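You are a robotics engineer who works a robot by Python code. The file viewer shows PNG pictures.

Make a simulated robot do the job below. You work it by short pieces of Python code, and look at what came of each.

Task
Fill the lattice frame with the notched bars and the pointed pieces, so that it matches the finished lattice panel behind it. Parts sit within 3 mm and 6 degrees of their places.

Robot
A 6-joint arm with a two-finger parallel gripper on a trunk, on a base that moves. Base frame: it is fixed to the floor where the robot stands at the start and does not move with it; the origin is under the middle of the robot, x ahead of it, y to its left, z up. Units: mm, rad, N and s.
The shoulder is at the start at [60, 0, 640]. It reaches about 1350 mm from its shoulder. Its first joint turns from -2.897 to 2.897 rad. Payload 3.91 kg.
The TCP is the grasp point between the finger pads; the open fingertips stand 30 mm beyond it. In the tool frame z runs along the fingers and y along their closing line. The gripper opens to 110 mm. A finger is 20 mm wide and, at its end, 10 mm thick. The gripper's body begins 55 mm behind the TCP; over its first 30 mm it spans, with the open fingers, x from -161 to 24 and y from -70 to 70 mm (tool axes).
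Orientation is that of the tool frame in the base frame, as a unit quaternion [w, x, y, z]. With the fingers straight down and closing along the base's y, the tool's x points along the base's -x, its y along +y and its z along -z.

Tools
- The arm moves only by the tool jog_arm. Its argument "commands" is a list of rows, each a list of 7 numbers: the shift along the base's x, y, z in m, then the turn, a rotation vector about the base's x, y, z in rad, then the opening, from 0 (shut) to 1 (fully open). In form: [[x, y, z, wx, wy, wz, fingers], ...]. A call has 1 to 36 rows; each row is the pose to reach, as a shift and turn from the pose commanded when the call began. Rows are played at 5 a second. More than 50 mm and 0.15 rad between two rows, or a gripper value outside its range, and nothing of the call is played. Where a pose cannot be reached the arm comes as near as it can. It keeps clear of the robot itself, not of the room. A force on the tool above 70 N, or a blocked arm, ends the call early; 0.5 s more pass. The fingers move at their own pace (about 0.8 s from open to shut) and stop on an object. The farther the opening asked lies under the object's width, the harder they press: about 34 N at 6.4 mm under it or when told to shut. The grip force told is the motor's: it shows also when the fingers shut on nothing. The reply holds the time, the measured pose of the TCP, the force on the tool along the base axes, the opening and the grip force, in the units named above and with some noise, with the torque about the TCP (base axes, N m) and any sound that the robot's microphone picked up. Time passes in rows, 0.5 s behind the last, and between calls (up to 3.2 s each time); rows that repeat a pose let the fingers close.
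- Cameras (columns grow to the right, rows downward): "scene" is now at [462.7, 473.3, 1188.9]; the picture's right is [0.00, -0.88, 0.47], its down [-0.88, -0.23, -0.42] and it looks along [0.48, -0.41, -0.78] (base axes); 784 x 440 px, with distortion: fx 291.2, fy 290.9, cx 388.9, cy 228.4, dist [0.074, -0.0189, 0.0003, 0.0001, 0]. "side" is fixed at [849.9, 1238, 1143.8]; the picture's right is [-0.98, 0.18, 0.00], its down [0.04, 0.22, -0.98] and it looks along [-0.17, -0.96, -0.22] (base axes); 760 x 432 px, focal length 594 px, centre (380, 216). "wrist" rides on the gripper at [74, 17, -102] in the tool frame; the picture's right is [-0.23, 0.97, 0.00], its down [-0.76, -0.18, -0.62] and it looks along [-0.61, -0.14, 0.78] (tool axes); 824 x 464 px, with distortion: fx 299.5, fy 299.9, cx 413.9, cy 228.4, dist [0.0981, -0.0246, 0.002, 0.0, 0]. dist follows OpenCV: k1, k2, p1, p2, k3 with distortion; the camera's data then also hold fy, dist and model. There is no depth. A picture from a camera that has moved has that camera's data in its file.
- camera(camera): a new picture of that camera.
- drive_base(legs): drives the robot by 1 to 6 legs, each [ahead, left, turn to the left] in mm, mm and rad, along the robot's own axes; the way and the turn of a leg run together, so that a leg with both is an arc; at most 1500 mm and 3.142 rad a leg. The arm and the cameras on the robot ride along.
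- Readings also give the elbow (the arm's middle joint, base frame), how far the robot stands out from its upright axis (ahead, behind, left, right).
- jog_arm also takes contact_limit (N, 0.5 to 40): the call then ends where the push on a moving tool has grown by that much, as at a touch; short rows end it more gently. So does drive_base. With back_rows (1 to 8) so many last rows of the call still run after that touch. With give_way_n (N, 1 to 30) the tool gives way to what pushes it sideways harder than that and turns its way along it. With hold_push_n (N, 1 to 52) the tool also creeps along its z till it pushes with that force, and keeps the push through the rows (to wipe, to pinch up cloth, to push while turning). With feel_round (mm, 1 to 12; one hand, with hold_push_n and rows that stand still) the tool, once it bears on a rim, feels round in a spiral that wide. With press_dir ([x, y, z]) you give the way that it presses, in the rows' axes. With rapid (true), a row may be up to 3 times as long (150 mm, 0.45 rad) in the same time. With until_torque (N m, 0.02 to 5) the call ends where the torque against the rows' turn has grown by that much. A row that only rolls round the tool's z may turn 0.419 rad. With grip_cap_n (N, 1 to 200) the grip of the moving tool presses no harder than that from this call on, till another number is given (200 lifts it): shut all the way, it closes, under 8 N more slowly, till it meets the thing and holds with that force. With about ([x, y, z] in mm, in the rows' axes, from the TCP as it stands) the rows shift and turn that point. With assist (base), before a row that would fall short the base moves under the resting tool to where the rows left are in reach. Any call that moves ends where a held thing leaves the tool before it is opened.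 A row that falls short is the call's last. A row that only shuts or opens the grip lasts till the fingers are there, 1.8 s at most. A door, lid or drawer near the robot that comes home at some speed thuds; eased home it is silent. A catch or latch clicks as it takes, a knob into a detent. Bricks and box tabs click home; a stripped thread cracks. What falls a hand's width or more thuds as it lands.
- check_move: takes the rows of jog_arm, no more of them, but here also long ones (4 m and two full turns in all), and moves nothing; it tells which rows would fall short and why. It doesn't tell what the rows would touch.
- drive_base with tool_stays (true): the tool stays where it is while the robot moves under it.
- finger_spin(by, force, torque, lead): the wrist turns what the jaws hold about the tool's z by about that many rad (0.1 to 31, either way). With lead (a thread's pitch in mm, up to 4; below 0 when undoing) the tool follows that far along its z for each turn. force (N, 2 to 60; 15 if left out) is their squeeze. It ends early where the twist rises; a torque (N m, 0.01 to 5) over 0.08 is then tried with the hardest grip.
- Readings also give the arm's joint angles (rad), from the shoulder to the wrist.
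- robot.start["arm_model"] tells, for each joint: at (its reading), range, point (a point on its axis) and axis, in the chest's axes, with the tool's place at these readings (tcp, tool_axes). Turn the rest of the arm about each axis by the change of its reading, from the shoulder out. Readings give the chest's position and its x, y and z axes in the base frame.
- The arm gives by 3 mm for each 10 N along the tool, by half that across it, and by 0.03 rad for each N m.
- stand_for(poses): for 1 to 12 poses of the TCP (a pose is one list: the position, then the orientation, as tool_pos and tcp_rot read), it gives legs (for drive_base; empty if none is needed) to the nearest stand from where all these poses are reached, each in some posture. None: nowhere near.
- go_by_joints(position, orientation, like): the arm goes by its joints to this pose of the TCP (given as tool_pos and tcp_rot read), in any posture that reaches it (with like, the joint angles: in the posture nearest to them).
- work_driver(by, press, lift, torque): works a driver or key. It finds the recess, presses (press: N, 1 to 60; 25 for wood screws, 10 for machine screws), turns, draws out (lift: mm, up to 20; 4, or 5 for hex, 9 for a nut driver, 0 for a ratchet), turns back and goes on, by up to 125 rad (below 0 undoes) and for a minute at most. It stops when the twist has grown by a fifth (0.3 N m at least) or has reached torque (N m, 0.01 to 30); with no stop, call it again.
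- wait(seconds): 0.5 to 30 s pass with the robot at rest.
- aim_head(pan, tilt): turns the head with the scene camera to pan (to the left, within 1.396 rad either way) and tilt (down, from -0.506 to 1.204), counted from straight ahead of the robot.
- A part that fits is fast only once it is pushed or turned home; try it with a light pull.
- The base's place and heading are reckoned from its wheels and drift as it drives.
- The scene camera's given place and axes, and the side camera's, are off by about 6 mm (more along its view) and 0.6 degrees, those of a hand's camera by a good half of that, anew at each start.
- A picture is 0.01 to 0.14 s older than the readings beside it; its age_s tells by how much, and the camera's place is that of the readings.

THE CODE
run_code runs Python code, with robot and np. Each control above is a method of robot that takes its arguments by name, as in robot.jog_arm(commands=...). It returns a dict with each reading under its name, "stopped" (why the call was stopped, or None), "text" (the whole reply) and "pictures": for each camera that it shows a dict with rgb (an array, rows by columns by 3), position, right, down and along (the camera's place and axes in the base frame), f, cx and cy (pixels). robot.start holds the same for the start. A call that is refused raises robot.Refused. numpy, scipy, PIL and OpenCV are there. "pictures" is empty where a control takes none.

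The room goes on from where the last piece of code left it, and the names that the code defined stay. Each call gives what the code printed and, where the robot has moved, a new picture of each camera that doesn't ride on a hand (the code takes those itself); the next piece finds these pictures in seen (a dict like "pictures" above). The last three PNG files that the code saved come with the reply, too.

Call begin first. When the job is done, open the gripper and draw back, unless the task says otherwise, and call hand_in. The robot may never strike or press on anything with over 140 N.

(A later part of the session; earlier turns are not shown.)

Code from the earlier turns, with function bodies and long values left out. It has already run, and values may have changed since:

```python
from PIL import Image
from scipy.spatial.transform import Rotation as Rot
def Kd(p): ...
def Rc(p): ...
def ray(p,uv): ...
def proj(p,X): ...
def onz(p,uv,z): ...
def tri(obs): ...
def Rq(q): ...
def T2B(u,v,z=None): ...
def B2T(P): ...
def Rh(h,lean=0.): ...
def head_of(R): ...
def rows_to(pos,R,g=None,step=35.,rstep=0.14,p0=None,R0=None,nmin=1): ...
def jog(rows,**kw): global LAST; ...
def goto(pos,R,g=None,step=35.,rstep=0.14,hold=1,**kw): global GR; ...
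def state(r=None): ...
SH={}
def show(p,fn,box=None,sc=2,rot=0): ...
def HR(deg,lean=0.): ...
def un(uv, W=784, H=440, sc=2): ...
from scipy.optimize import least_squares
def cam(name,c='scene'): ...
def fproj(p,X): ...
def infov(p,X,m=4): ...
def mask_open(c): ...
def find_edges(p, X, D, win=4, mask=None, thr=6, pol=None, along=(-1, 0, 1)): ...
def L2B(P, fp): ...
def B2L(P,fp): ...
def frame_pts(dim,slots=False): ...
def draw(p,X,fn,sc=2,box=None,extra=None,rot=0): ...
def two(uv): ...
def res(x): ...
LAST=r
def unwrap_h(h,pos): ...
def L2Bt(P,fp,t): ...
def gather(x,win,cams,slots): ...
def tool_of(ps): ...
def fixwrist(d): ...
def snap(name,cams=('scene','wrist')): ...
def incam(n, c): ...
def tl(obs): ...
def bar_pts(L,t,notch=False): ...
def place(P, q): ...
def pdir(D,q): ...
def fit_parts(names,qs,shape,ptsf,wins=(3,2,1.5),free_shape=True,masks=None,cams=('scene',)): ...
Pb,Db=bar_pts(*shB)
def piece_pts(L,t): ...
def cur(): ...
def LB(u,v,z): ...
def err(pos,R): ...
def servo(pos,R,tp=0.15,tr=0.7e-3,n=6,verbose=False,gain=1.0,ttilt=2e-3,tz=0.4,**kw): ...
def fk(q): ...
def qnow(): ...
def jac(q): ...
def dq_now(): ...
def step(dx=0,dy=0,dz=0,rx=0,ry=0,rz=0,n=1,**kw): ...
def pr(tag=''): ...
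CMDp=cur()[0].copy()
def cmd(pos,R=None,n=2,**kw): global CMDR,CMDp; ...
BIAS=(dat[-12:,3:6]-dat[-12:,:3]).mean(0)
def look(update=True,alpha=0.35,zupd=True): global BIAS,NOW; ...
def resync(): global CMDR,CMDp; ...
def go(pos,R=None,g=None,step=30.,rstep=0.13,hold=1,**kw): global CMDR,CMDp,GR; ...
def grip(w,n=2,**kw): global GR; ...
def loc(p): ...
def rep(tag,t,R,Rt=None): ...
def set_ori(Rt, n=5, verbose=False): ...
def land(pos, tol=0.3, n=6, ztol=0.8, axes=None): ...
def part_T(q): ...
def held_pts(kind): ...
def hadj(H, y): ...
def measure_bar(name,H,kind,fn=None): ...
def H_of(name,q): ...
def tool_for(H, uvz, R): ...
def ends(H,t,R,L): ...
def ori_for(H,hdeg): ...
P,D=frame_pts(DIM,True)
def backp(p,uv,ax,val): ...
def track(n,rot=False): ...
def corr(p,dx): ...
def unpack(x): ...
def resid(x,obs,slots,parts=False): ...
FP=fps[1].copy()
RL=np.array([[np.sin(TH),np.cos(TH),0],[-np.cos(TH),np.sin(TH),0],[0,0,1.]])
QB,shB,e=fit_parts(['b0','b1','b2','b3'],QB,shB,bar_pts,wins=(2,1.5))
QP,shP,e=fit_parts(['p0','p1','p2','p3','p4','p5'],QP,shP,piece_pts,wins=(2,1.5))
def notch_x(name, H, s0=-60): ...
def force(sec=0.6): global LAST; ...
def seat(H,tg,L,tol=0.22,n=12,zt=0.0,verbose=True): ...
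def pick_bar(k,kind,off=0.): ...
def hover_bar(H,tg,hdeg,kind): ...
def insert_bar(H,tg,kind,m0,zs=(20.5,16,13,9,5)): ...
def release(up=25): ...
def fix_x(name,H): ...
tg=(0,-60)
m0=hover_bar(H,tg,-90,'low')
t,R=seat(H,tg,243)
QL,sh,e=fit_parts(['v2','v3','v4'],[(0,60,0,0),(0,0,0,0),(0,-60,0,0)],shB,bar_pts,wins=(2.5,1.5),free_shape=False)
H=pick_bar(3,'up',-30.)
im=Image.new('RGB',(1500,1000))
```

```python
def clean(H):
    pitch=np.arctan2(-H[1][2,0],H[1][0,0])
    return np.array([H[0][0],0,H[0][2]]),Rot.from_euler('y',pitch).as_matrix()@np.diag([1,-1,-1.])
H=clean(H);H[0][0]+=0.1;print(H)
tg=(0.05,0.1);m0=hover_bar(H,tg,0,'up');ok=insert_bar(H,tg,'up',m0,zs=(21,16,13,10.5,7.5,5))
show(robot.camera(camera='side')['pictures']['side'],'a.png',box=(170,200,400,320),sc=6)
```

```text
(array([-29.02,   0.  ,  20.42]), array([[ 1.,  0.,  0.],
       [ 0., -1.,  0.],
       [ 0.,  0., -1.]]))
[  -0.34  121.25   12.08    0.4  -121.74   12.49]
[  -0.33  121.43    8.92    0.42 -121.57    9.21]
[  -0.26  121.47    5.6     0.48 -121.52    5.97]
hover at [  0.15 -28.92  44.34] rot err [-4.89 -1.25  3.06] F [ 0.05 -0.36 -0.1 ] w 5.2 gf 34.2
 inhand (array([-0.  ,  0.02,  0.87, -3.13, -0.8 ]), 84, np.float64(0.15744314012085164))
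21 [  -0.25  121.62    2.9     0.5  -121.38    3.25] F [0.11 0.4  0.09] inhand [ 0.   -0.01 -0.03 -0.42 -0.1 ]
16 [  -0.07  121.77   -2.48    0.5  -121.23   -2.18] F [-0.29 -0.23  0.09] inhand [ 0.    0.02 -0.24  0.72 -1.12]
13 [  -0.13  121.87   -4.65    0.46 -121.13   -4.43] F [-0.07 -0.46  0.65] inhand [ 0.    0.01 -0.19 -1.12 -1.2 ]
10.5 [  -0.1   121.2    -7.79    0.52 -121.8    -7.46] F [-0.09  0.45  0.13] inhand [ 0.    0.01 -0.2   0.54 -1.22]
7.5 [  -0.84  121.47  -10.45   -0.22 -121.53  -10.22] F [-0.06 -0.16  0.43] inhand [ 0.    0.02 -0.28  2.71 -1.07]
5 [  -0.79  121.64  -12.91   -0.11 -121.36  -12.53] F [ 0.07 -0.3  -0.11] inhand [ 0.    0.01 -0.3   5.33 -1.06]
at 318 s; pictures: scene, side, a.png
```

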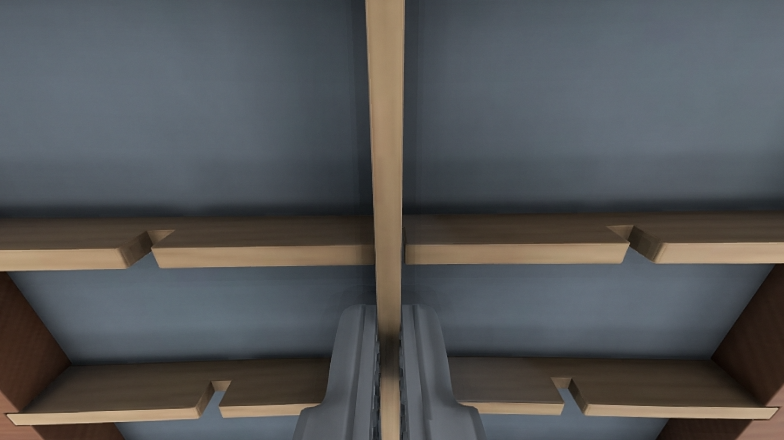

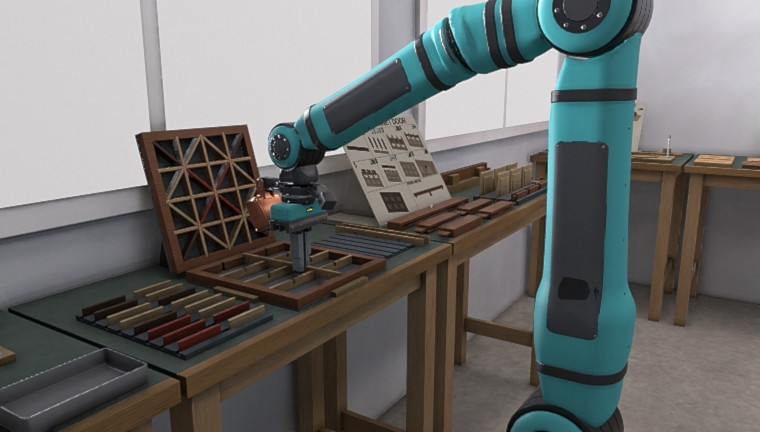

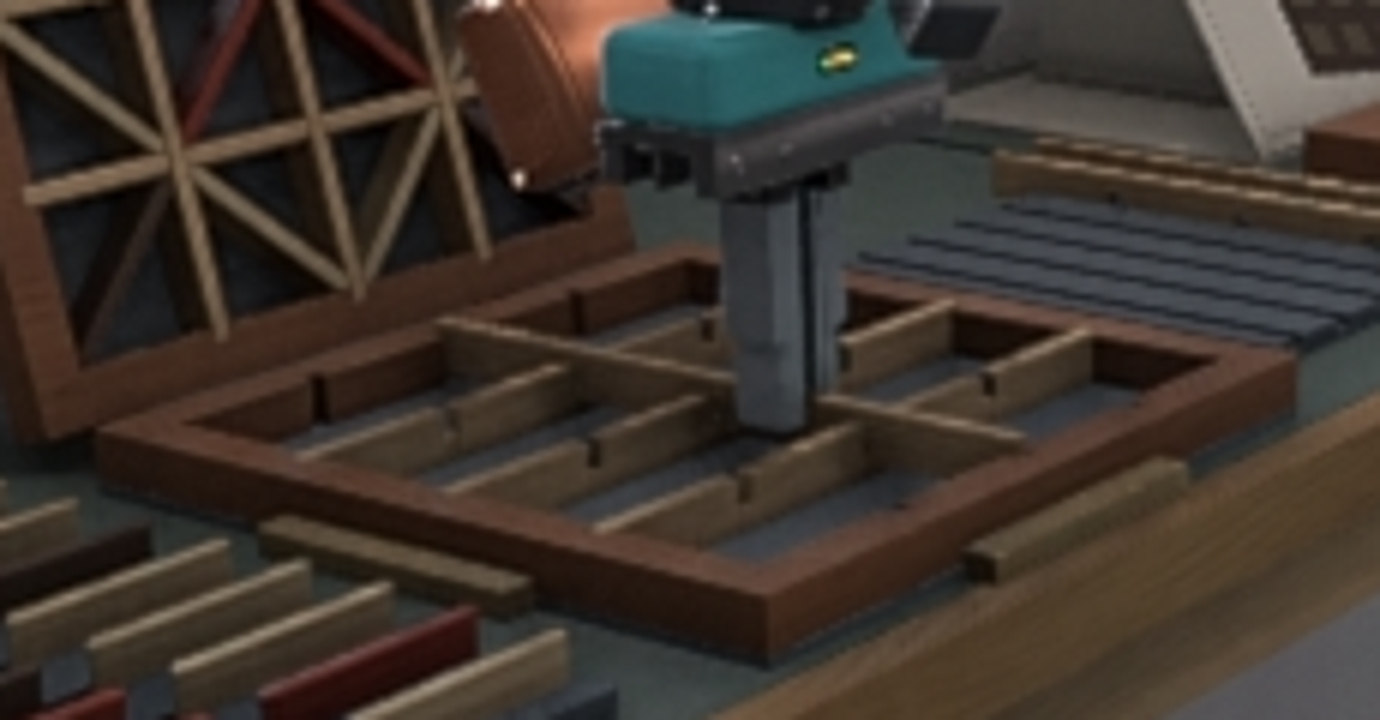

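```python
t,R=seat(H,tg,243);print(ends(H,t,R,243).ravel(),force());release()
def pick_up(k):
    H=pick_bar(k,'up',-30.);Ha=H_of('ga',QB[k]);print(' x before/after',Ha[0][0],H[0][0]);x0=(Ha[0][0]+H[0][0])/2;H=clean(H);H[0][0]=x0;return H
H=pick_up(4)
tg=(-60.0,-0.05);m0=hover_bar(H,tg,0,'up');ok=insert_bar(H,tg,'up',m0,zs=(21,16,13,10.5,7.5,5))
show(robot.camera(camera='side')['pictures']['side'],'a.png',box=(170,200,400,320),sc=6)
```

```text
seat 0 [ -0.3    0.5  -17.63] [ 0.43 -1.36  0.7 ]
  seat 1 [ -0.23   0.29 -17.73] [0.07 0.07 0.1 ]
  seat 2 [  0.53   0.51 -17.68] [ 0.02  0.42 -0.2 ]
  seat 3 [ -0.12  -0.24 -17.98] [-0.49 -1.53  2.3 ]
  seat 4 [  0.05   0.12 -17.85] [ 0.01  0.14 -0.8 ]
[  -0.33  121.62  -17.92    0.42 -121.38  -17.79] [ 0.28  0.07 -0.36]
round at [309.92 -29.67  20.62] rot err [0.17 0.26 2.67] F [-0.16 -0.42  0.2 ] w 14.3 gf 0.0
 before (array([0.  , 0.02, 0.37, 3.2 , 1.34]), 85, np.float64(0.12214083719161327))
shut at [309.93 -29.58  21.3 ] rot err [-1.21  0.25  2.73] F [-0.08  0.05 -0.08] w 5.1 gf 33.4
lift at [308.71 -29.75  70.04] rot err [-1.73  0.54  2.67] F [0.55 1.18 0.2 ] w 5.1 gf 34.1
 lifted [-0.   -0.06  1.11 -6.77  1.57] 86 0.15100221088700438 H [-29.63  -0.02  21.24] yaw 1.8820592703824532
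 x before/after -29.691691317971333 -29.625815156545393
[ -60.64  121.02   13.94  -59.95 -121.98   13.9 ]
[ -60.49  121.03   10.16  -59.84 -121.97   10.07]
[ -60.55  121.23    6.74  -59.9  -121.77    6.71]
hover at [-60.14 -29.91  46.  ] rot err [-1.07  0.23  2.7 ] F [0.23 0.34 0.2 ] w 5.1 gf 34.3
 inhand (array([-0.  ,  0.01,  1.2 , -6.33, -0.95]), 86, np.float64(0.15071846604227293))
21 [ -60.46  121.57    3.13  -59.81 -121.43    3.13] F [-1.05 -0.08  0.06] inhand [ 0.   -0.   -0.05  0.07 -0.07]
16 [ -60.46  121.71   -1.87  -59.8  -121.29   -1.87] F [-0.38 -0.19  0.05] inhand [ 0.    0.   -0.05 -0.19  0.02]
13 [ -60.42  120.99   -5.1   -59.76 -122.01   -5.3 ] F [-0.09  0.61  0.58] inhand [-0.    0.   -0.05 -0.51  0.04]
10.5 [ -60.41  121.07   -7.87  -59.76 -121.93   -7.87] F [-0.31  0.19 -0.06] inhand [ 0.    0.01 -0.07  0.48  0.18]
7.5 [ -60.34  121.28  -10.57  -59.68 -121.72  -10.57] F [-0.29 -0.04 -0.16] inhand [ 0.    0.01 -0.14  3.58  0.26]
5 [ -60.32  121.42  -12.87  -59.68 -121.58  -12.87] F [-0.7  -0.26  0.41] inhand [ 0.    0.01 -0.14  5.52  0.38]
at 355 s; pictures: scene, side, a.png
```

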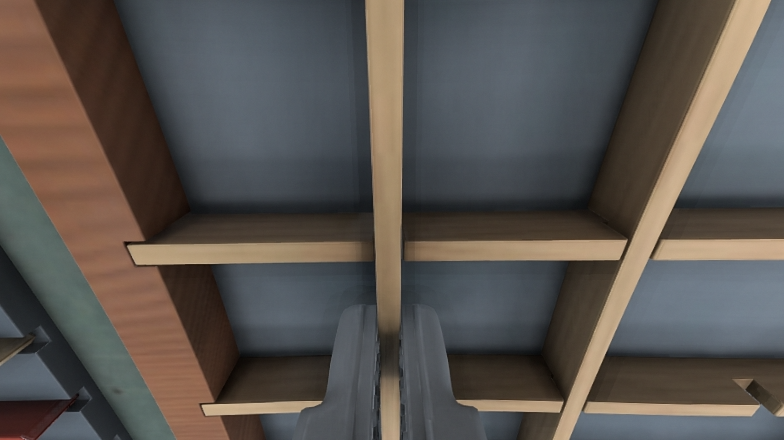

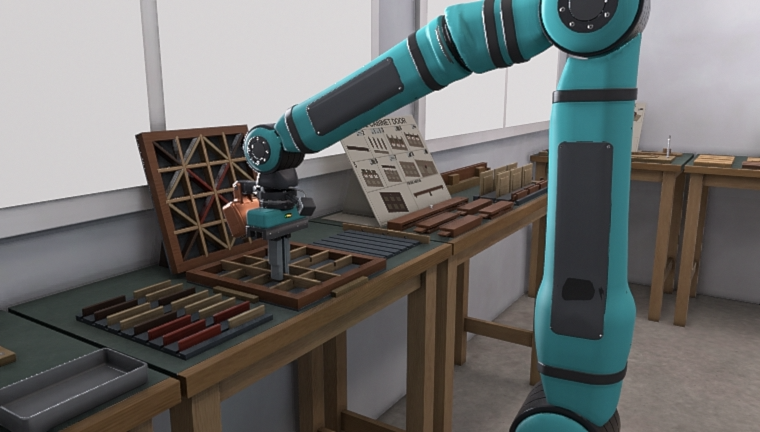

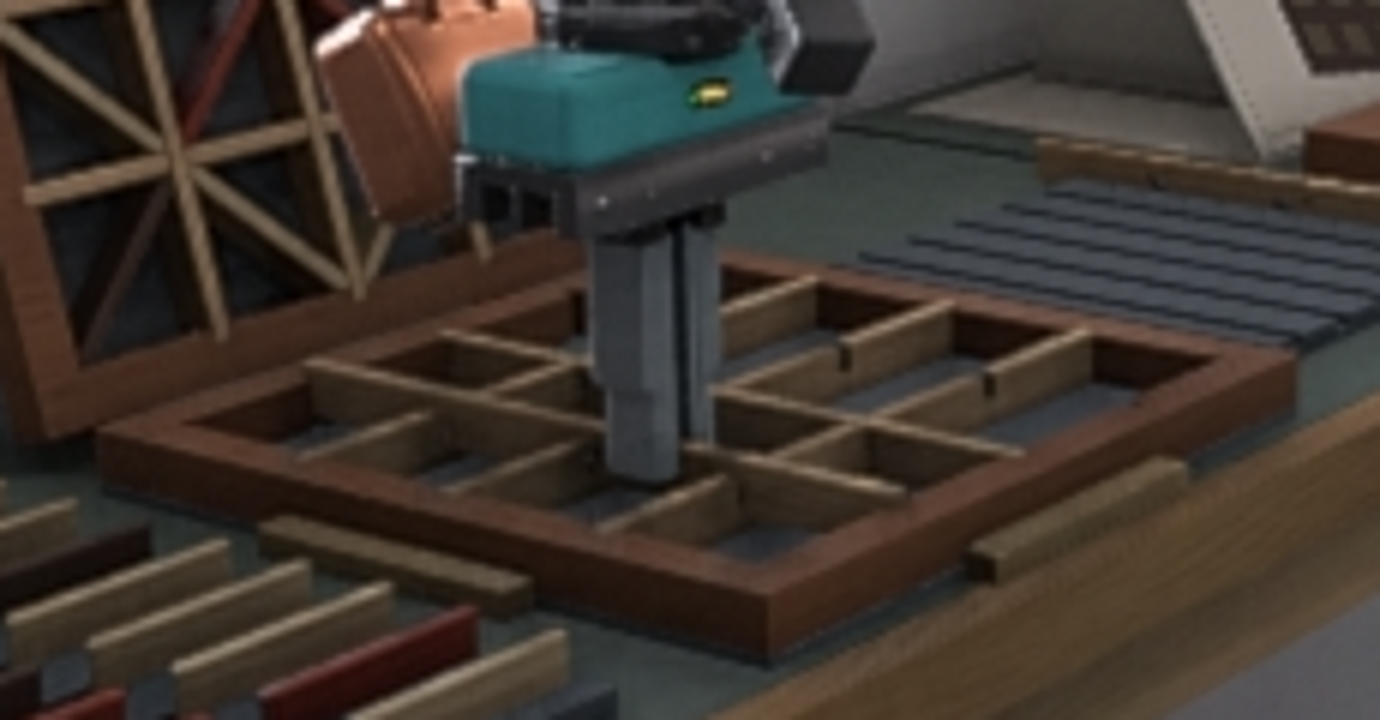

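```python
t,R=seat(H,tg,243);print(ends(H,t,R,243).ravel(),force());release()
H=pick_up(5)
tg=(60.05,0.2);m0=hover_bar(H,tg,0,'up');ok=insert_bar(H,tg,'up',m0,zs=(21,16,13,10.5,7.5,5))
show(robot.camera(camera='side')['pictures']['side'],'a.png',box=(170,200,400,320),sc=6)
```

```text
seat 0 [-59.98   0.39 -17.99] [ 0.48 -0.23  0.1 ]
  seat 1 [-59.88  -0.55 -18.02] [0.33 1.12 0.2 ]
  seat 2 [-60.65  -0.25 -18.18] [ 0.41 -0.3   0.9 ]
  seat 3 [-60.06  -0.28 -18.27] [-0.49  0.09  3.1 ]
[ -60.39  121.22  -18.27  -59.73 -121.78  -18.28] [-0.34 -0.09  1.01]
round at [339.69 -30.47  21.  ] rot err [-2.79  0.34  2.77] F [ 0.21 -0.08 -0.4 ] w 13.9 gf 0.0
 before (array([0.  , 0.05, 0.19, 3.35, 2.17]), 84, np.float64(0.10668576836371549))
shut at [339.68 -30.33  20.8 ] rot err [-2.74  0.24  2.42] F [0.14 0.22 0.46] w 5.0 gf 33.5
lift at [341.27 -28.54  68.91] rot err [-4.36  0.37  2.77] F [-0.52 -0.61 -0.3 ] w 5.0 gf 33.7
 lifted [-0.   -0.32  0.99 -6.94  0.88] 84 0.14713333143057727 H [-30.36  -0.01  20.69] yaw 2.3551562200208696
 x before/after -30.50304140975601 -30.359970717681396
[  59.42  120.51   12.7    60.09 -122.49   13.06]
[  60.42  121.17    8.5    61.1  -121.83    8.86]
[  59.39  121.41    6.08   60.08 -121.59    6.5 ]
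hover at [ 59.83 -30.39  45.11] rot err [-4.48  0.21  2.82] F [ 0.63 -0.1  -0.4 ] w 5.0 gf 34.0
 inhand (array([ 0.  ,  0.02,  0.65,  3.27, -0.75]), 84, np.float64(0.14915001004955802))
21 [  59.54  121.7     3.09   60.22 -121.3     3.48] F [ 0.04 -0.19  0.11] inhand [-0.   -0.    0.05 -2.91  0.07]
16 [  59.64  120.76   -1.95   60.31 -122.24   -1.74] F [0.09 0.79 0.28] inhand [-0.   -0.01  0.07 -3.43 -0.02]
13 [  59.69  121.83   -5.61   60.36 -121.17   -5.22] F [-0.2  -0.12 -0.22] inhand [-0.   -0.01  0.01 -2.32 -0.13]
10.5 [  59.76  121.89   -8.03   60.45 -121.11   -7.6 ] F [ 0.06 -0.46  0.2 ] inhand [-0.   -0.01  0.05 -2.06 -0.08]
7.5 [  59.7   121.95  -10.45   60.36 -121.05   -9.96] F [ 0.19 -0.04  0.41] inhand [ 0.   -0.01  0.    0.22  0.05]
5 [  58.88  122.    -12.82   59.59 -120.99  -12.4 ] F [ 1.03 -0.21  0.01] inhand [ 0.   -0.02 -0.11  3.61  0.41]
at 394 s; pictures: scene, side, a.png
```

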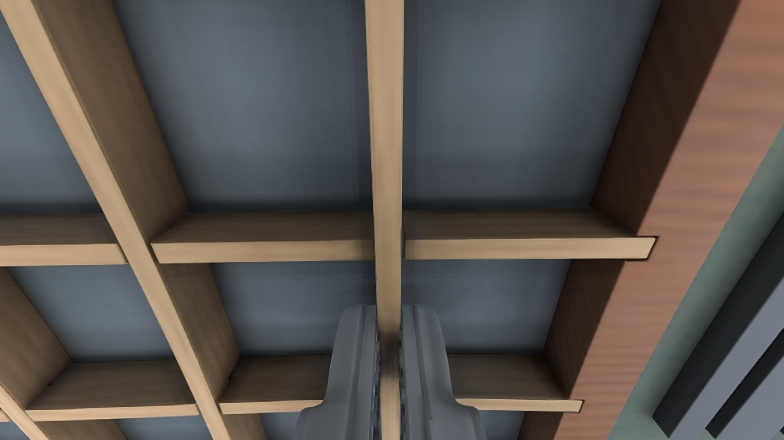

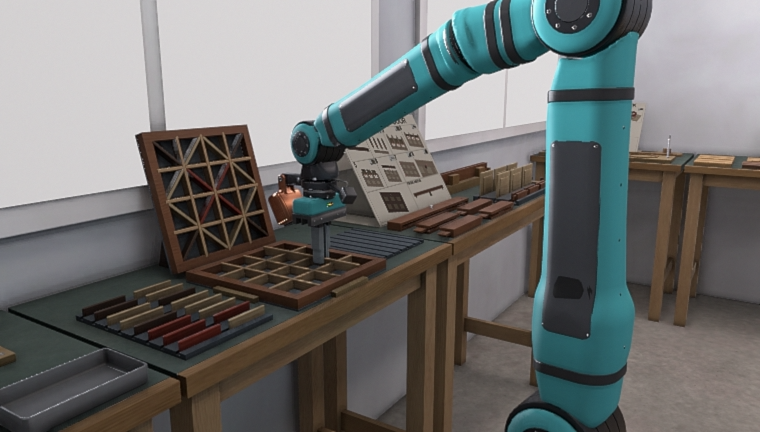

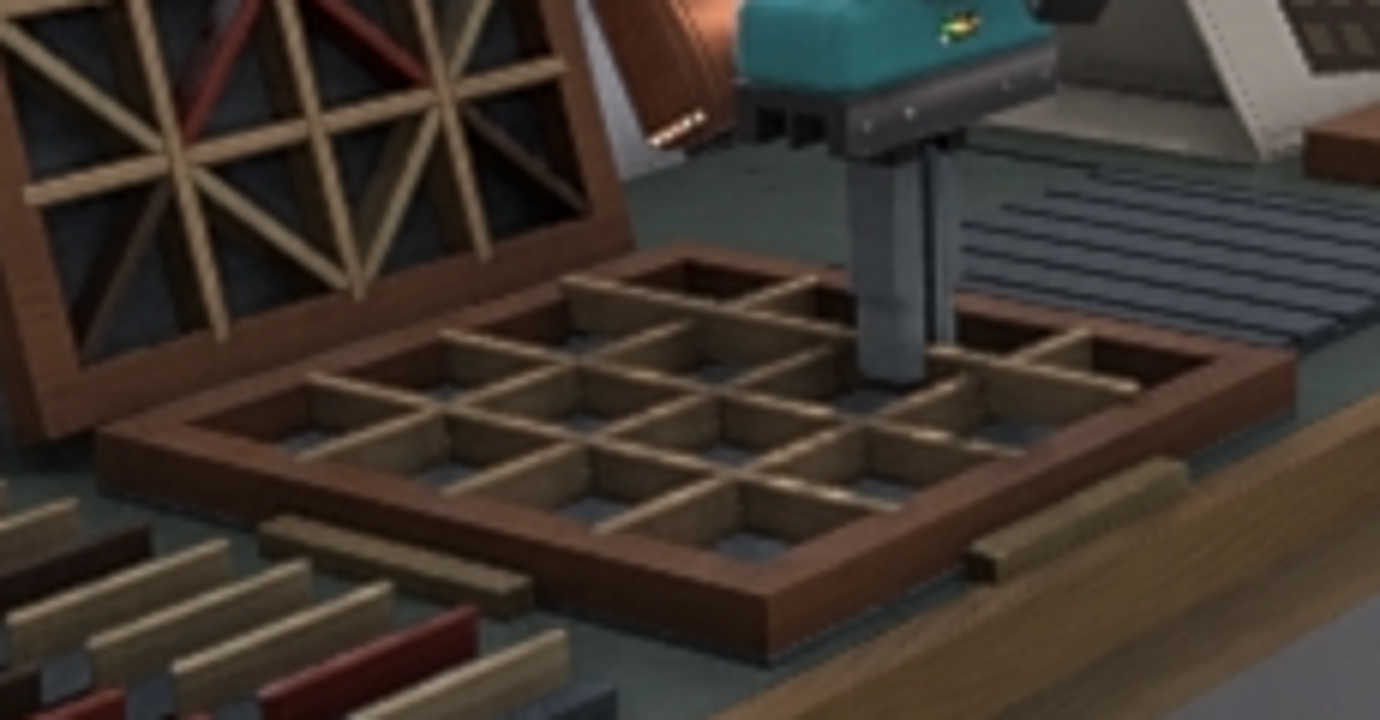

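```python
t,R=seat(H,tg,243);print(ends(H,t,R,243).ravel(),force());release()
go(LB(40,0,140),HR(-90),g=1.0);look();snap('v2');go(LB(0,30,140),HR(0));look();snap('v3');go(LB(-40,0,140),HR(90));look();snap('v4')
def fit_grid(names,Q0,cams=('scene',)):
    return fit_parts(names,Q0,shB,bar_pts,wins=(2.,1.5),free_shape=False,cams=cams)
QG,sh,e=fit_grid(['v2','v3','v4'],[(0,60,0,0),(0,0,0,0),(0,-60,0,0),(-60,0,0,np.pi/2),(0,0,0,np.pi/2),(60,0,0,np.pi/2)]);print(np.c_[QG[:,:3],((QG[:,3]+.5)%(np.pi/2)-.5)*1e3],e)
draw(cam('v3'),np.vstack([L2B(place(Pb,q),FP) for q in QG]),'a.png')
go(LB(-60,-40,200),HR(135));go(LB(-70,-30,230),HR(155,0.75));look();snap('m1');state()
show(SH['m1']['scene'],'b.png',rot=180)
```

```text
seat 0 [ 59.76   0.81 -17.84] [ 1.26 -1.97  0.7 ]
  seat 1 [ 60.09   0.27 -17.82] [ 0.68  0.89 -1.  ]
[  59.76  121.77  -18.     60.43 -121.23  -17.64] [-0.1  -0.14 -0.48]
[[ -0.16  60.12  -0.     2.63]
 [  0.06   0.14  -0.     3.55]
 [  0.25 -59.8   -0.     3.27]
 [-59.51   0.25  -0.     4.  ]
 [ -0.06   0.21  -0.     4.71]
 [ 60.05   0.34  -0.     2.35]] 0.10722871787151977
T [ -69.95  -29.74 1031.5 ] h_rel 155.2 z-axis [0.264, -0.625, -0.734] F [0.6, -0.1, -0.6] w 109.9 gf 0.1 q [0.483, -0.328, 0.0, 2.044, -0.59, 0.904, -2.19] t 413.3
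at 413 s; pictures: scene, side, a.png, b.png
```

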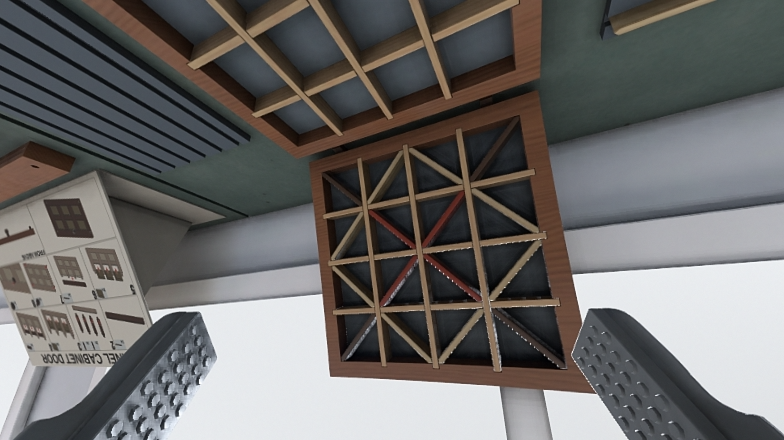

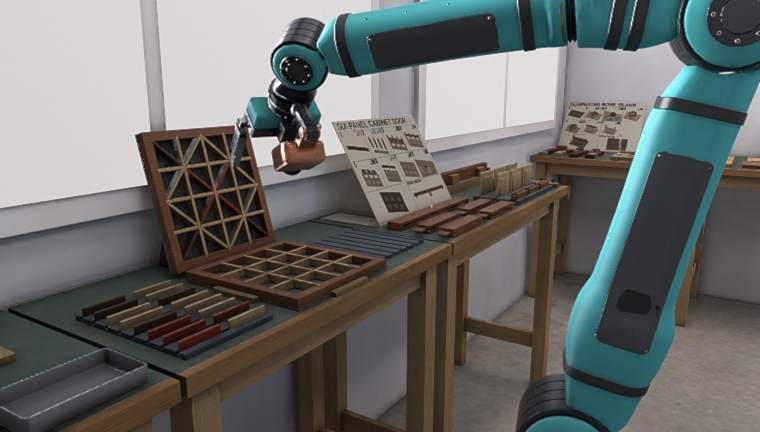

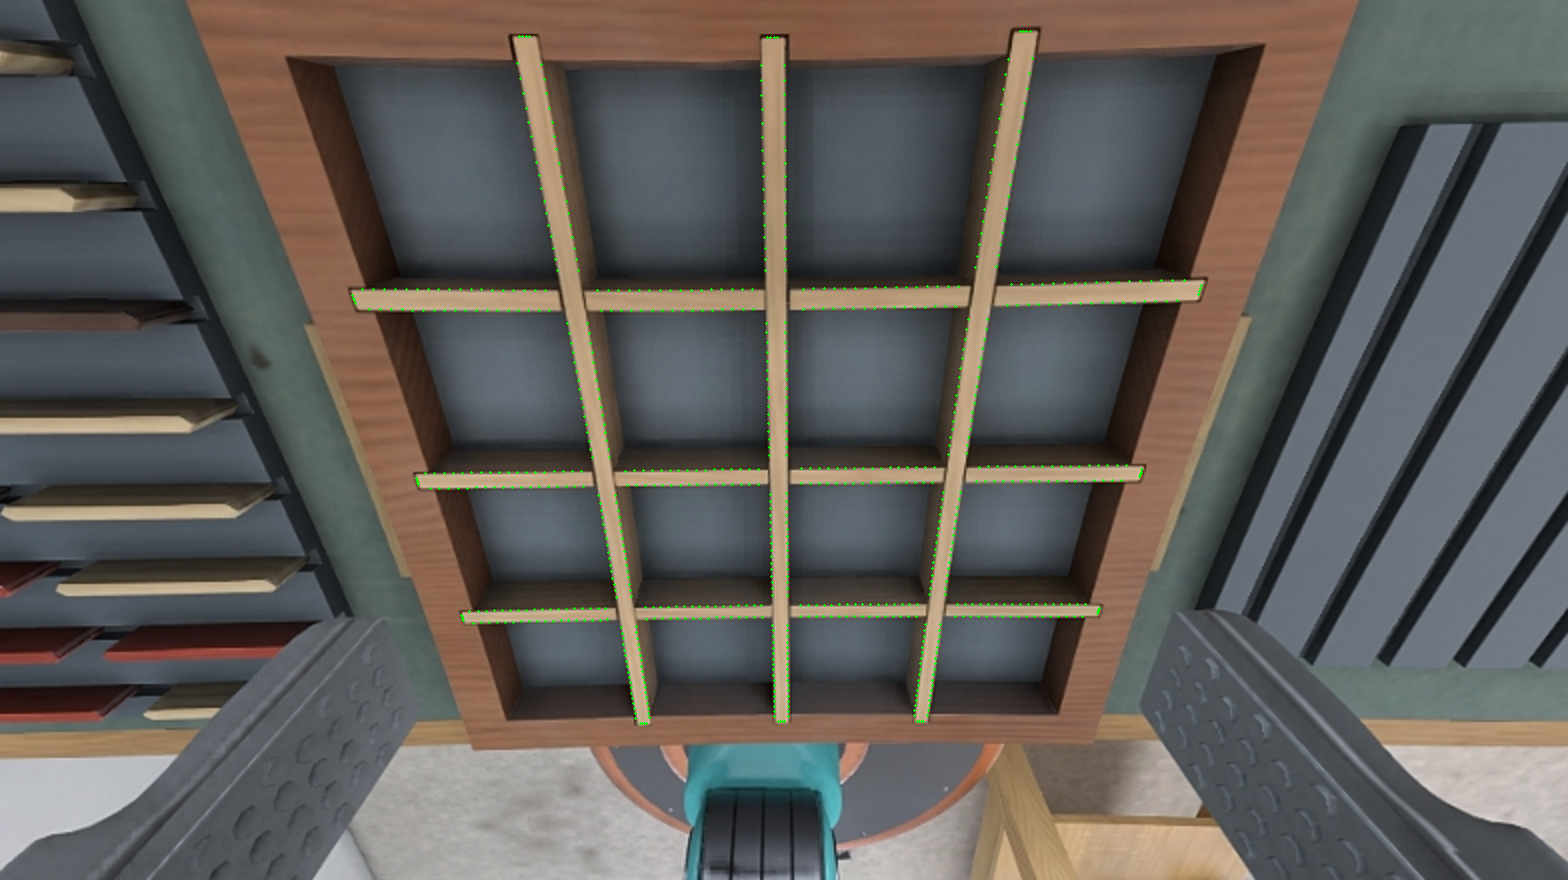

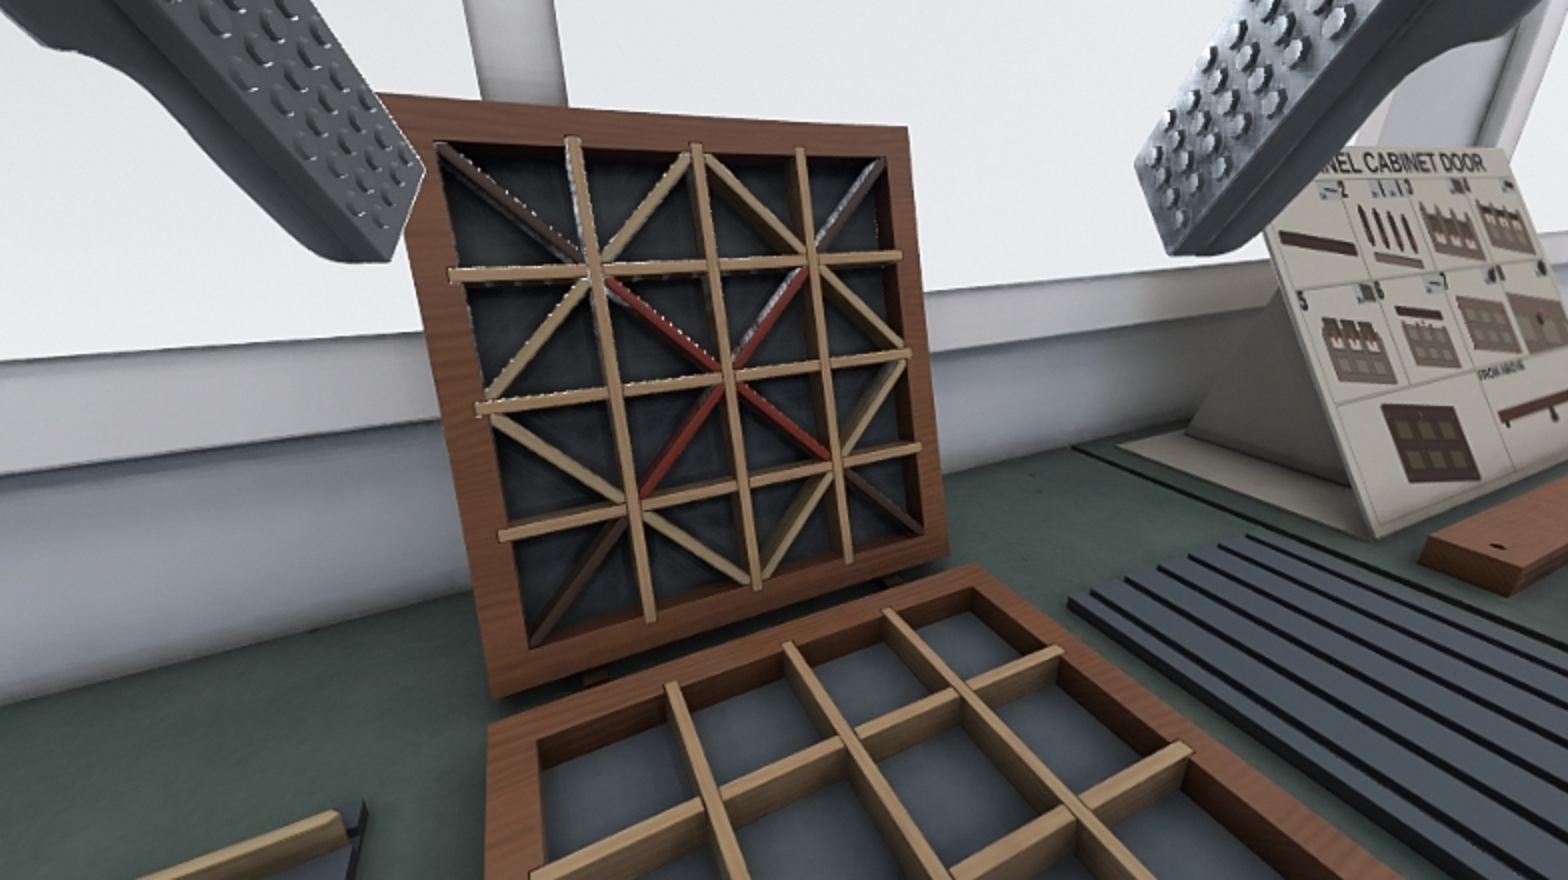

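```python
p=cam('m1');uvs=np.array([un(a) for a in((528,649),(924,534),(434,141),(886,157))])
def mpts(z,PP): return L2B(np.c_[z[0]+PP[:,0],z[1]+PP[:,1]*np.sin(z[3]),z[2]+PP[:,1]*np.cos(z[3])],FP)
PP=np.array([(-117,-117),(117,-117),(-117,117),(117,117.)])
S=least_squares(lambda z:(fproj(p,mpts(z,PP))-uvs).ravel(),[0,190,125,0.2]);MZ=S.x;print(MZ,np.degrees(MZ[3]),S.fun)
def model_v(z): return MZ[1]+(z-MZ[2])*np.tan(MZ[3])
print([(z,round(model_v(z),1)) for z in(0,50,80,110,140,200,250)])
go(LB(-60,-40,200),HR(120));go(LB(-60,-30,80),HR(0),g=15/110);look()
go(LB(-59.5,-30,45));look();set_ori(HR(0))
t,R,i=land(LB(-59.5,-30,21),tol=0.35,axes=RL[:,0]);rep('round',t,R,HR(0))
grip(0,n=5);t,R=look(False);rep('shut',t,R,HR(0));snap('gb');H=clean(H_of('gb',np.array([-59.5,0.25,0,np.pi/2])));print(H[0])
tg=(-60.1,0.0);t,R=seat(H,tg,243,tol=0.2);print(ends(H,t,R,243).ravel(),force())
grip(14,n=4);t,R=look(False);rep('open',t,R);go(t+[0,0,25],step=12)
go(LB(0,30,140),HR(0),g=1.0);look();snap('v3');go(LB(-40,0,140),HR(90));look();snap('v4')
QG,sh,e=fit_grid(['v3','v4'],QG);print(np.c_[QG[:,:3],((QG[:,3]+.5)%(np.pi/2)-.5)*1e3],e)
```

```text
[  0.03 195.42 121.69   0.28] 15.814514268913522 [-0.6  -0.03  0.04 -0.06  0.37  0.23  0.18 -0.26]
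[(0, np.float64(160.9)), (50, np.float64(175.1)), (80, np.float64(183.6)), (110, np.float64(192.1)), (140, np.float64(200.6)), (200, np.float64(217.6)), (250, np.float64(231.8))]
round at [-59.82 -31.21  20.73] rot err [-3.26  1.28 -0.98] F [ 0.12 -0.43  0.4 ] w 15.4 gf 0.0
shut at [-59.81 -30.85  20.23] rot err [-3.22  1.47  0.21] F [-0.02 -0.19  0.24] w 4.9 gf 34.2
[-31.17   0.    20.13]
  seat 0 [-59.85  -0.5  -18.11] [-0.47  0.52  0.7 ]
  seat 1 [-59.9   -0.13 -17.86] [ 0.48 -0.38  0.1 ]
[ -59.83  121.37  -18.02  -59.97 -121.63  -17.69] [-0.12  0.31  0.01]
open at [-59.84 -31.11  20.25] rot err [-2.73  0.01  0.85] F [-0.06 -0.04 -0.56] w 14.1 gf 0.1
[[ -0.18  60.16  -0.     3.27]
 [  0.03   0.23  -0.     3.68]
 [  0.3  -59.71  -0.     3.92]
 [-59.87  -0.08  -0.     1.75]
 [ -0.11   0.29  -0.     5.32]
 [ 60.06   0.42  -0.     2.6 ]] 0.10927568653006228
at 436 s; pictures: scene, side
```

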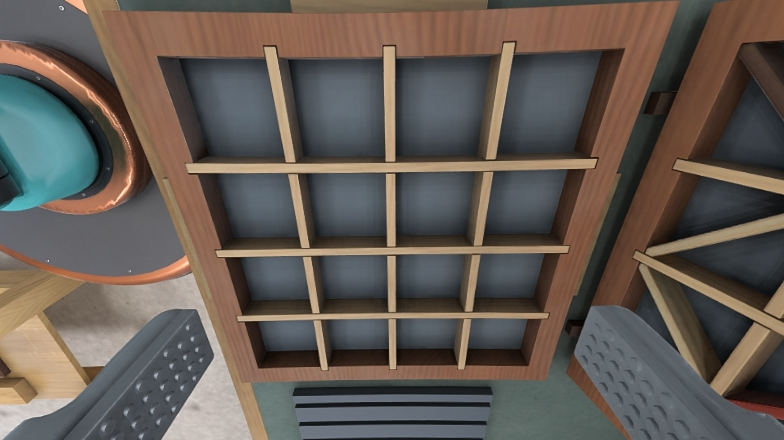

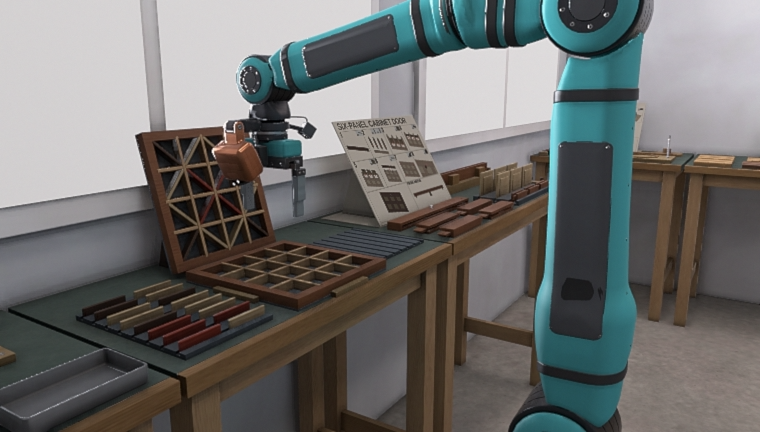

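```python
def uline(i,v,side):  # u of the wall with index i (0..4) at v
    if i==0: return -117.
    if i==4: return 117.
    q=QG[3+i-1];return q[0]-(v-q[1])*(q[3]-np.pi/2)+3*side
def vline(j,u,side):
    if j==0: return -117.
    if j==4: return 117.
    q=QG[3-j];return q[1]+(u-q[0])*q[3]+3*side
def cell(i,j):
    uc,vc=-90+60*i,-90+60*j;s_=1 if (i+j)%2==0 else -1
    va,vb=vc-27*s_,vc+27*s_
    A=np.array([uline(i,va,1),vline(j,uc-27,1) if s_>0 else vline(j+1,uc-27,-1)])
    B=np.array([uline(i+1,vb,-1),vline(j+1,uc+27,-1) if s_>0 else vline(j,uc+27,1)])
    return (A+B)/2,s_,np.linalg.norm(B-A),np.arctan2(*(B-A)[::-1])
for j in range(4): print([(np.round(cell(i,j)[0],2).tolist(),round(cell(i,j)[2],2)) for i in range(4)])
def measure_piece(name,H,fn=None):
    P,D=piece_pts(*shP);P[:,2]=-0.36;tip=abs(P[:,0])>33;y=np.zeros(5);ps={c:incam(name,c) for c in('scene','wrist')}
    for win in(4,2.5,1.5):
        p_,R_=hadj(H,y);X=P@R_.T+p_;DD=D@R_.T;obs=[]
        for c,sel in(('scene',X[:,0]<-14),('wrist',(X[:,0]>16)&tip)):
            ii=np.where(sel)[0];i,m,nn=find_edges(ps[c],X[ii],DD[ii],win,None,thr=2.5,along=(-.5,0,.5));obs.append((c,ii[i],m,nn))
        def rs(z,parts=False):
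            p_,R_=hadj(H,z);o=[((fproj(ps[c],P[i]@R_.T+p_)-m)*nn).sum(1) for c,i,m,nn in obs]
            return o if parts else np.r_[np.concatenate(o),z[0]*.3,z[1]*.3,z[2]*3,z[3]*0.3,z[4]*0.1]
        S=least_squares(rs,y,loss='soft_l1',f_scale=0.3);y=S.x
    o=rs(y,True)
    if fn:
        p_,R_=hadj(H,y);X=P@R_.T+p_
        a=draw(ps['scene'],X,None,sc=5,box=(330,170,450,350));b=draw(ps['wrist'],X,None,sc=5,box=(340,80,460,260))
        im=Image.new('RGB',(1200,900));im.paste(a,(0,0));im.paste(b,(600,0));im.save(fn)
    return y,[len(a) for a in o],np.median(abs(np.concatenate(o)))
def pick_piece(k,hd):
    q=QP[k];t,R=look(False);Rt=HR(hd)
    if loc(t)[2]<75: go(t+[0,0,80-loc(t)[2]])
    l=loc(CMDp+BIAS)
    if l[1]>30: go(LB(l[0],30,80))
    go(LB(-210,min(q[1],20),80),Rt,g=15/110)
    go(LB(q[0],q[1],70));look()
    go(LB(q[0],q[1],45));look();set_ori(Rt)
    t,R,i=land(LB(q[0],q[1],36),tol=0.9)
    t,R,i=land(LB(q[0],q[1],21),tol=0.35,axes=R[:,1]);rep('round',t,R,Rt)
    snap('ga');Ha=H_of('ga',q);m=measure_piece('ga',Ha);print(' before',m)
    assert abs(m[0][1])<0.7 and abs(m[0][0])<1.5
    grip(0,n=5);t,R=look(False);snap('gb');H=clean(H_of('gb',q));H[0][0]=(H[0][0]+Ha[0][0])/2
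    assert 4<LAST['gripper_width']<6.6,LAST['gripper_width']
    go(LB(q[0],q[1],29),step=4);look()
    go(LB(q[0],q[1],70));t,R=look();rep('lift',t,R,Rt);snap('gc')
    y,n,e=measure_piece('gc',H,'a.png');print(' lifted',y,n,e,'H',H[0],'bias of the measure',m[0][0])
    return H,y,m[0]
H,y,mb=pick_piece(6,90)
```

```text
[([-89.88, -89.98], np.float64(76.57)), ([-29.62, -89.97], np.float64(76.6)), ([30.37, -89.74], np.float64(76.53)), ([90.11, -89.73], np.float64(76.59))]
[([-89.88, -30.08], np.float64(76.36)), ([-29.93, -29.86], np.float64(76.25)), ([30.06, -29.62], np.float64(76.39)), ([90.1, -29.4], np.float64(76.31))]
[([-89.98, 29.88], np.float64(76.5)), ([-30.05, 30.09], np.float64(76.08)), ([29.89, 30.29], np.float64(76.47)), ([89.96, 30.51], np.float64(76.22))]
[([-89.99, 89.98], np.float64(76.42)), ([-30.36, 89.99], np.float64(75.86)), ([29.58, 90.17], np.float64(76.57)), ([89.95, 90.18], np.float64(76.19))]
round at [-219.64  -74.94   20.92] rot err [-2.88  1.69  2.51] F [-0.16 -0.42  0.1 ] w 14.9 gf 0.0
 before (array([ 0.62,  0.23,  0.01, -0.  ,  2.4 ]), [22, 8], np.float64(0.16571592901074225))
lift at [-219.9   -74.54   70.23] rot err [-3.84  1.49  2.55] F [0.97 1.16 0.5 ] w 4.6 gf 33.7
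 lifted [  0.3   -0.31   0.64   0.21 -13.48] [27, 8] 0.42009033201659374 H [-0.38  0.   21.2 ] bias of the measure 0.6206249166756171
at 449 s; pictures: scene, side, a.png
```

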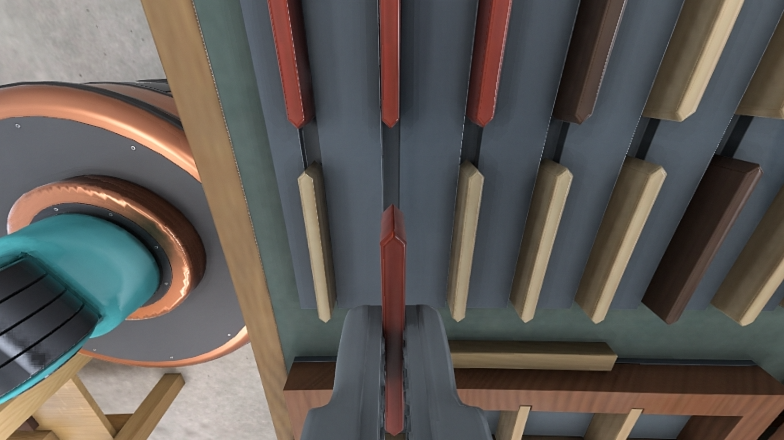

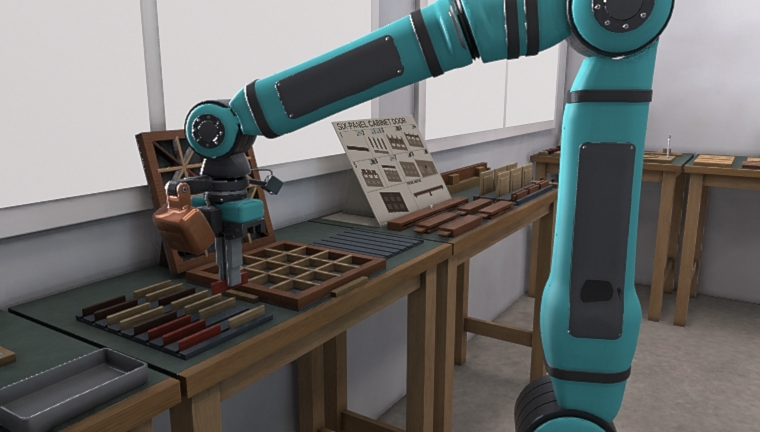

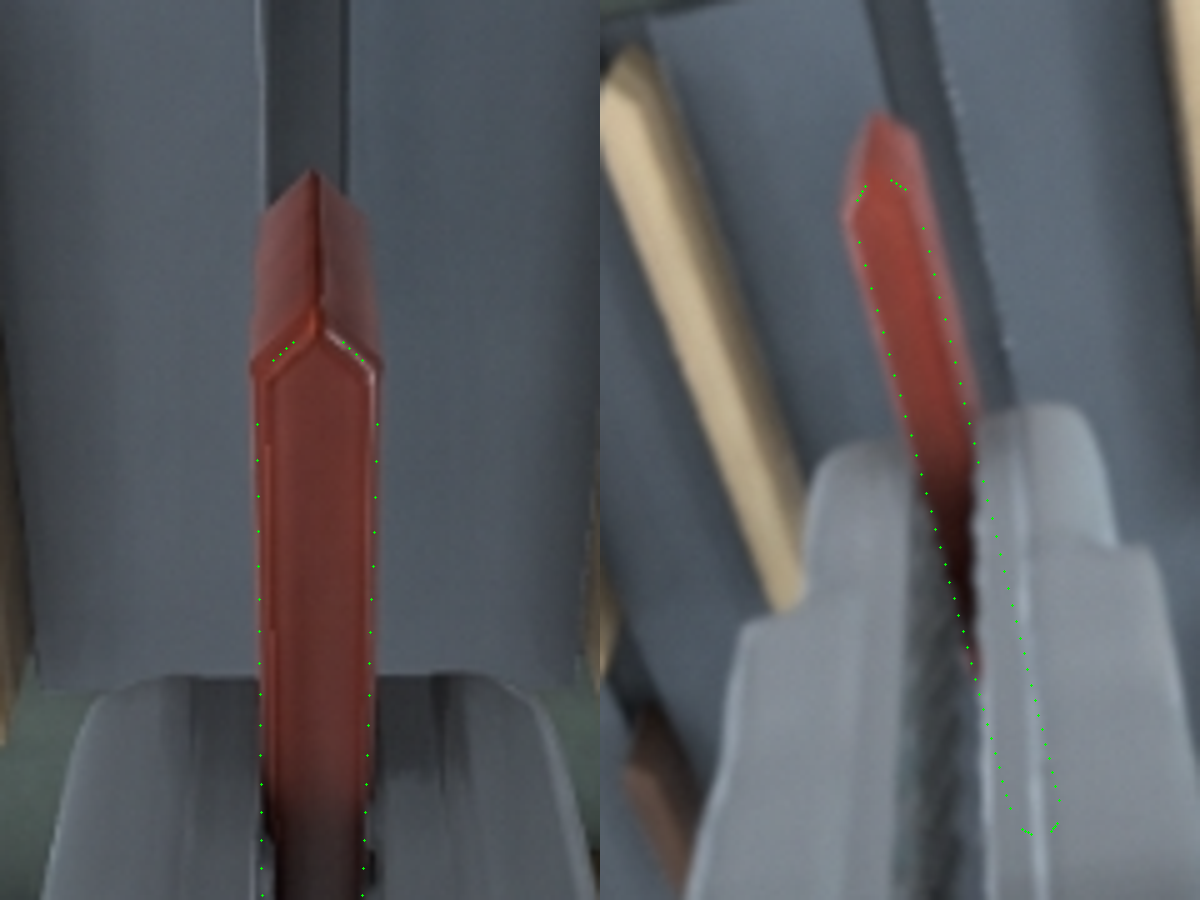

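```python
def sil_pts(L):
    P=[];D=[]
    for sx in(-1,1):
        for sy in(-1,1):
            for f in np.linspace(0.7,2.3,7): P.append((sx*(L/2-f),sy*f,-17.4));D.append((-sx*.7071,sy*.7071,0))
    for sy in(-1,1):
        for s_ in np.arange(-33,-13,1.): P.append((s_,sy*3.0,-0.6));D.append((1,0,0))
    return np.array(P,float),np.array(D,float)
def measure_piece(name,H,fn=None):
    y=np.r_[np.zeros(5),75.4];ps={c:incam(name,c) for c in('scene','wrist')}
    for win in(4,2.5,1.5):
        P,D=sil_pts(y[5]);p_,R_=hadj(H,y);X=P@R_.T+p_;DD=D@R_.T;obs=[]
        for c,sel in(('scene',P[:,0]<0),('wrist',P[:,0]>0)):
            ii=np.where(sel)[0];i,m,nn=find_edges(ps[c],X[ii],DD[ii],win,None,thr=2.5,along=(-.5,0,.5));obs.append((c,ii[i],m,nn))
        def rs(z,parts=False):
            P,D=sil_pts(z[5]);p_,R_=hadj(H,z);o=[((fproj(ps[c],P[i]@R_.T+p_)-m)*nn).sum(1) for c,i,m,nn in obs]
            return o if parts else np.r_[np.concatenate(o),z[0]*.3,z[1]*.3,z[2]*30,z[3]*3,z[4]*0.1,(z[5]-75.4)*0.3]
        S=least_squares(rs,y,loss='soft_l1',f_scale=0.3);y=S.x
    o=rs(y,True)
    if fn:
        P,D=sil_pts(y[5]);p_,R_=hadj(H,y);X=P@R_.T+p_
        a=draw(ps['scene'],X,None,sc=5,box=(330,170,450,350));b=draw(ps['wrist'],X,None,sc=5,box=(340,80,460,260))
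        im=Image.new('RGB',(1200,900));im.paste(a,(0,0));im.paste(b,(600,0));im.save(fn)
    return y,[len(a) for a in o],np.median(abs(np.concatenate(o)))
print(measure_piece('gc',H,'a.png'))
ci,cj=1,1;tg,s_,dl,ang=cell(ci,cj);hd=135;Rt=HR(hd)
go(LB(-150,-40,80));go(LB(tg[0],min(tg[1],30),80),Rt);look();snap('x');print(measure_piece('x',H))
go(tool_for(H,(*tg,45),Rt));look();t,R=set_ori(Rt);snap('x');print(measure_piece('x',H,'b.png'));rep('above',t,R,Rt)
```

```text
(array([-0.01, -0.08, -0.  , -0.  , -7.94, 74.64]), [50, 14], np.float64(0.337873917508242))
(array([ 0.38,  0.02, -0.  , -0.  ,  2.4 , 74.65]), [51, 14], np.float64(0.22604216947817743))
(array([ 0.36,  0.  , -0.  , -0.  ,  2.89, 74.78]), [54, 14], np.float64(0.15372680450056808))
above at [-29.95 -29.2   66.62] rot err [-4.2   0.33 -1.67] F [0.17 0.56 0.2 ] w 4.6 gf 33.8
at 453 s; pictures: scene, side, a.png, b.png
```

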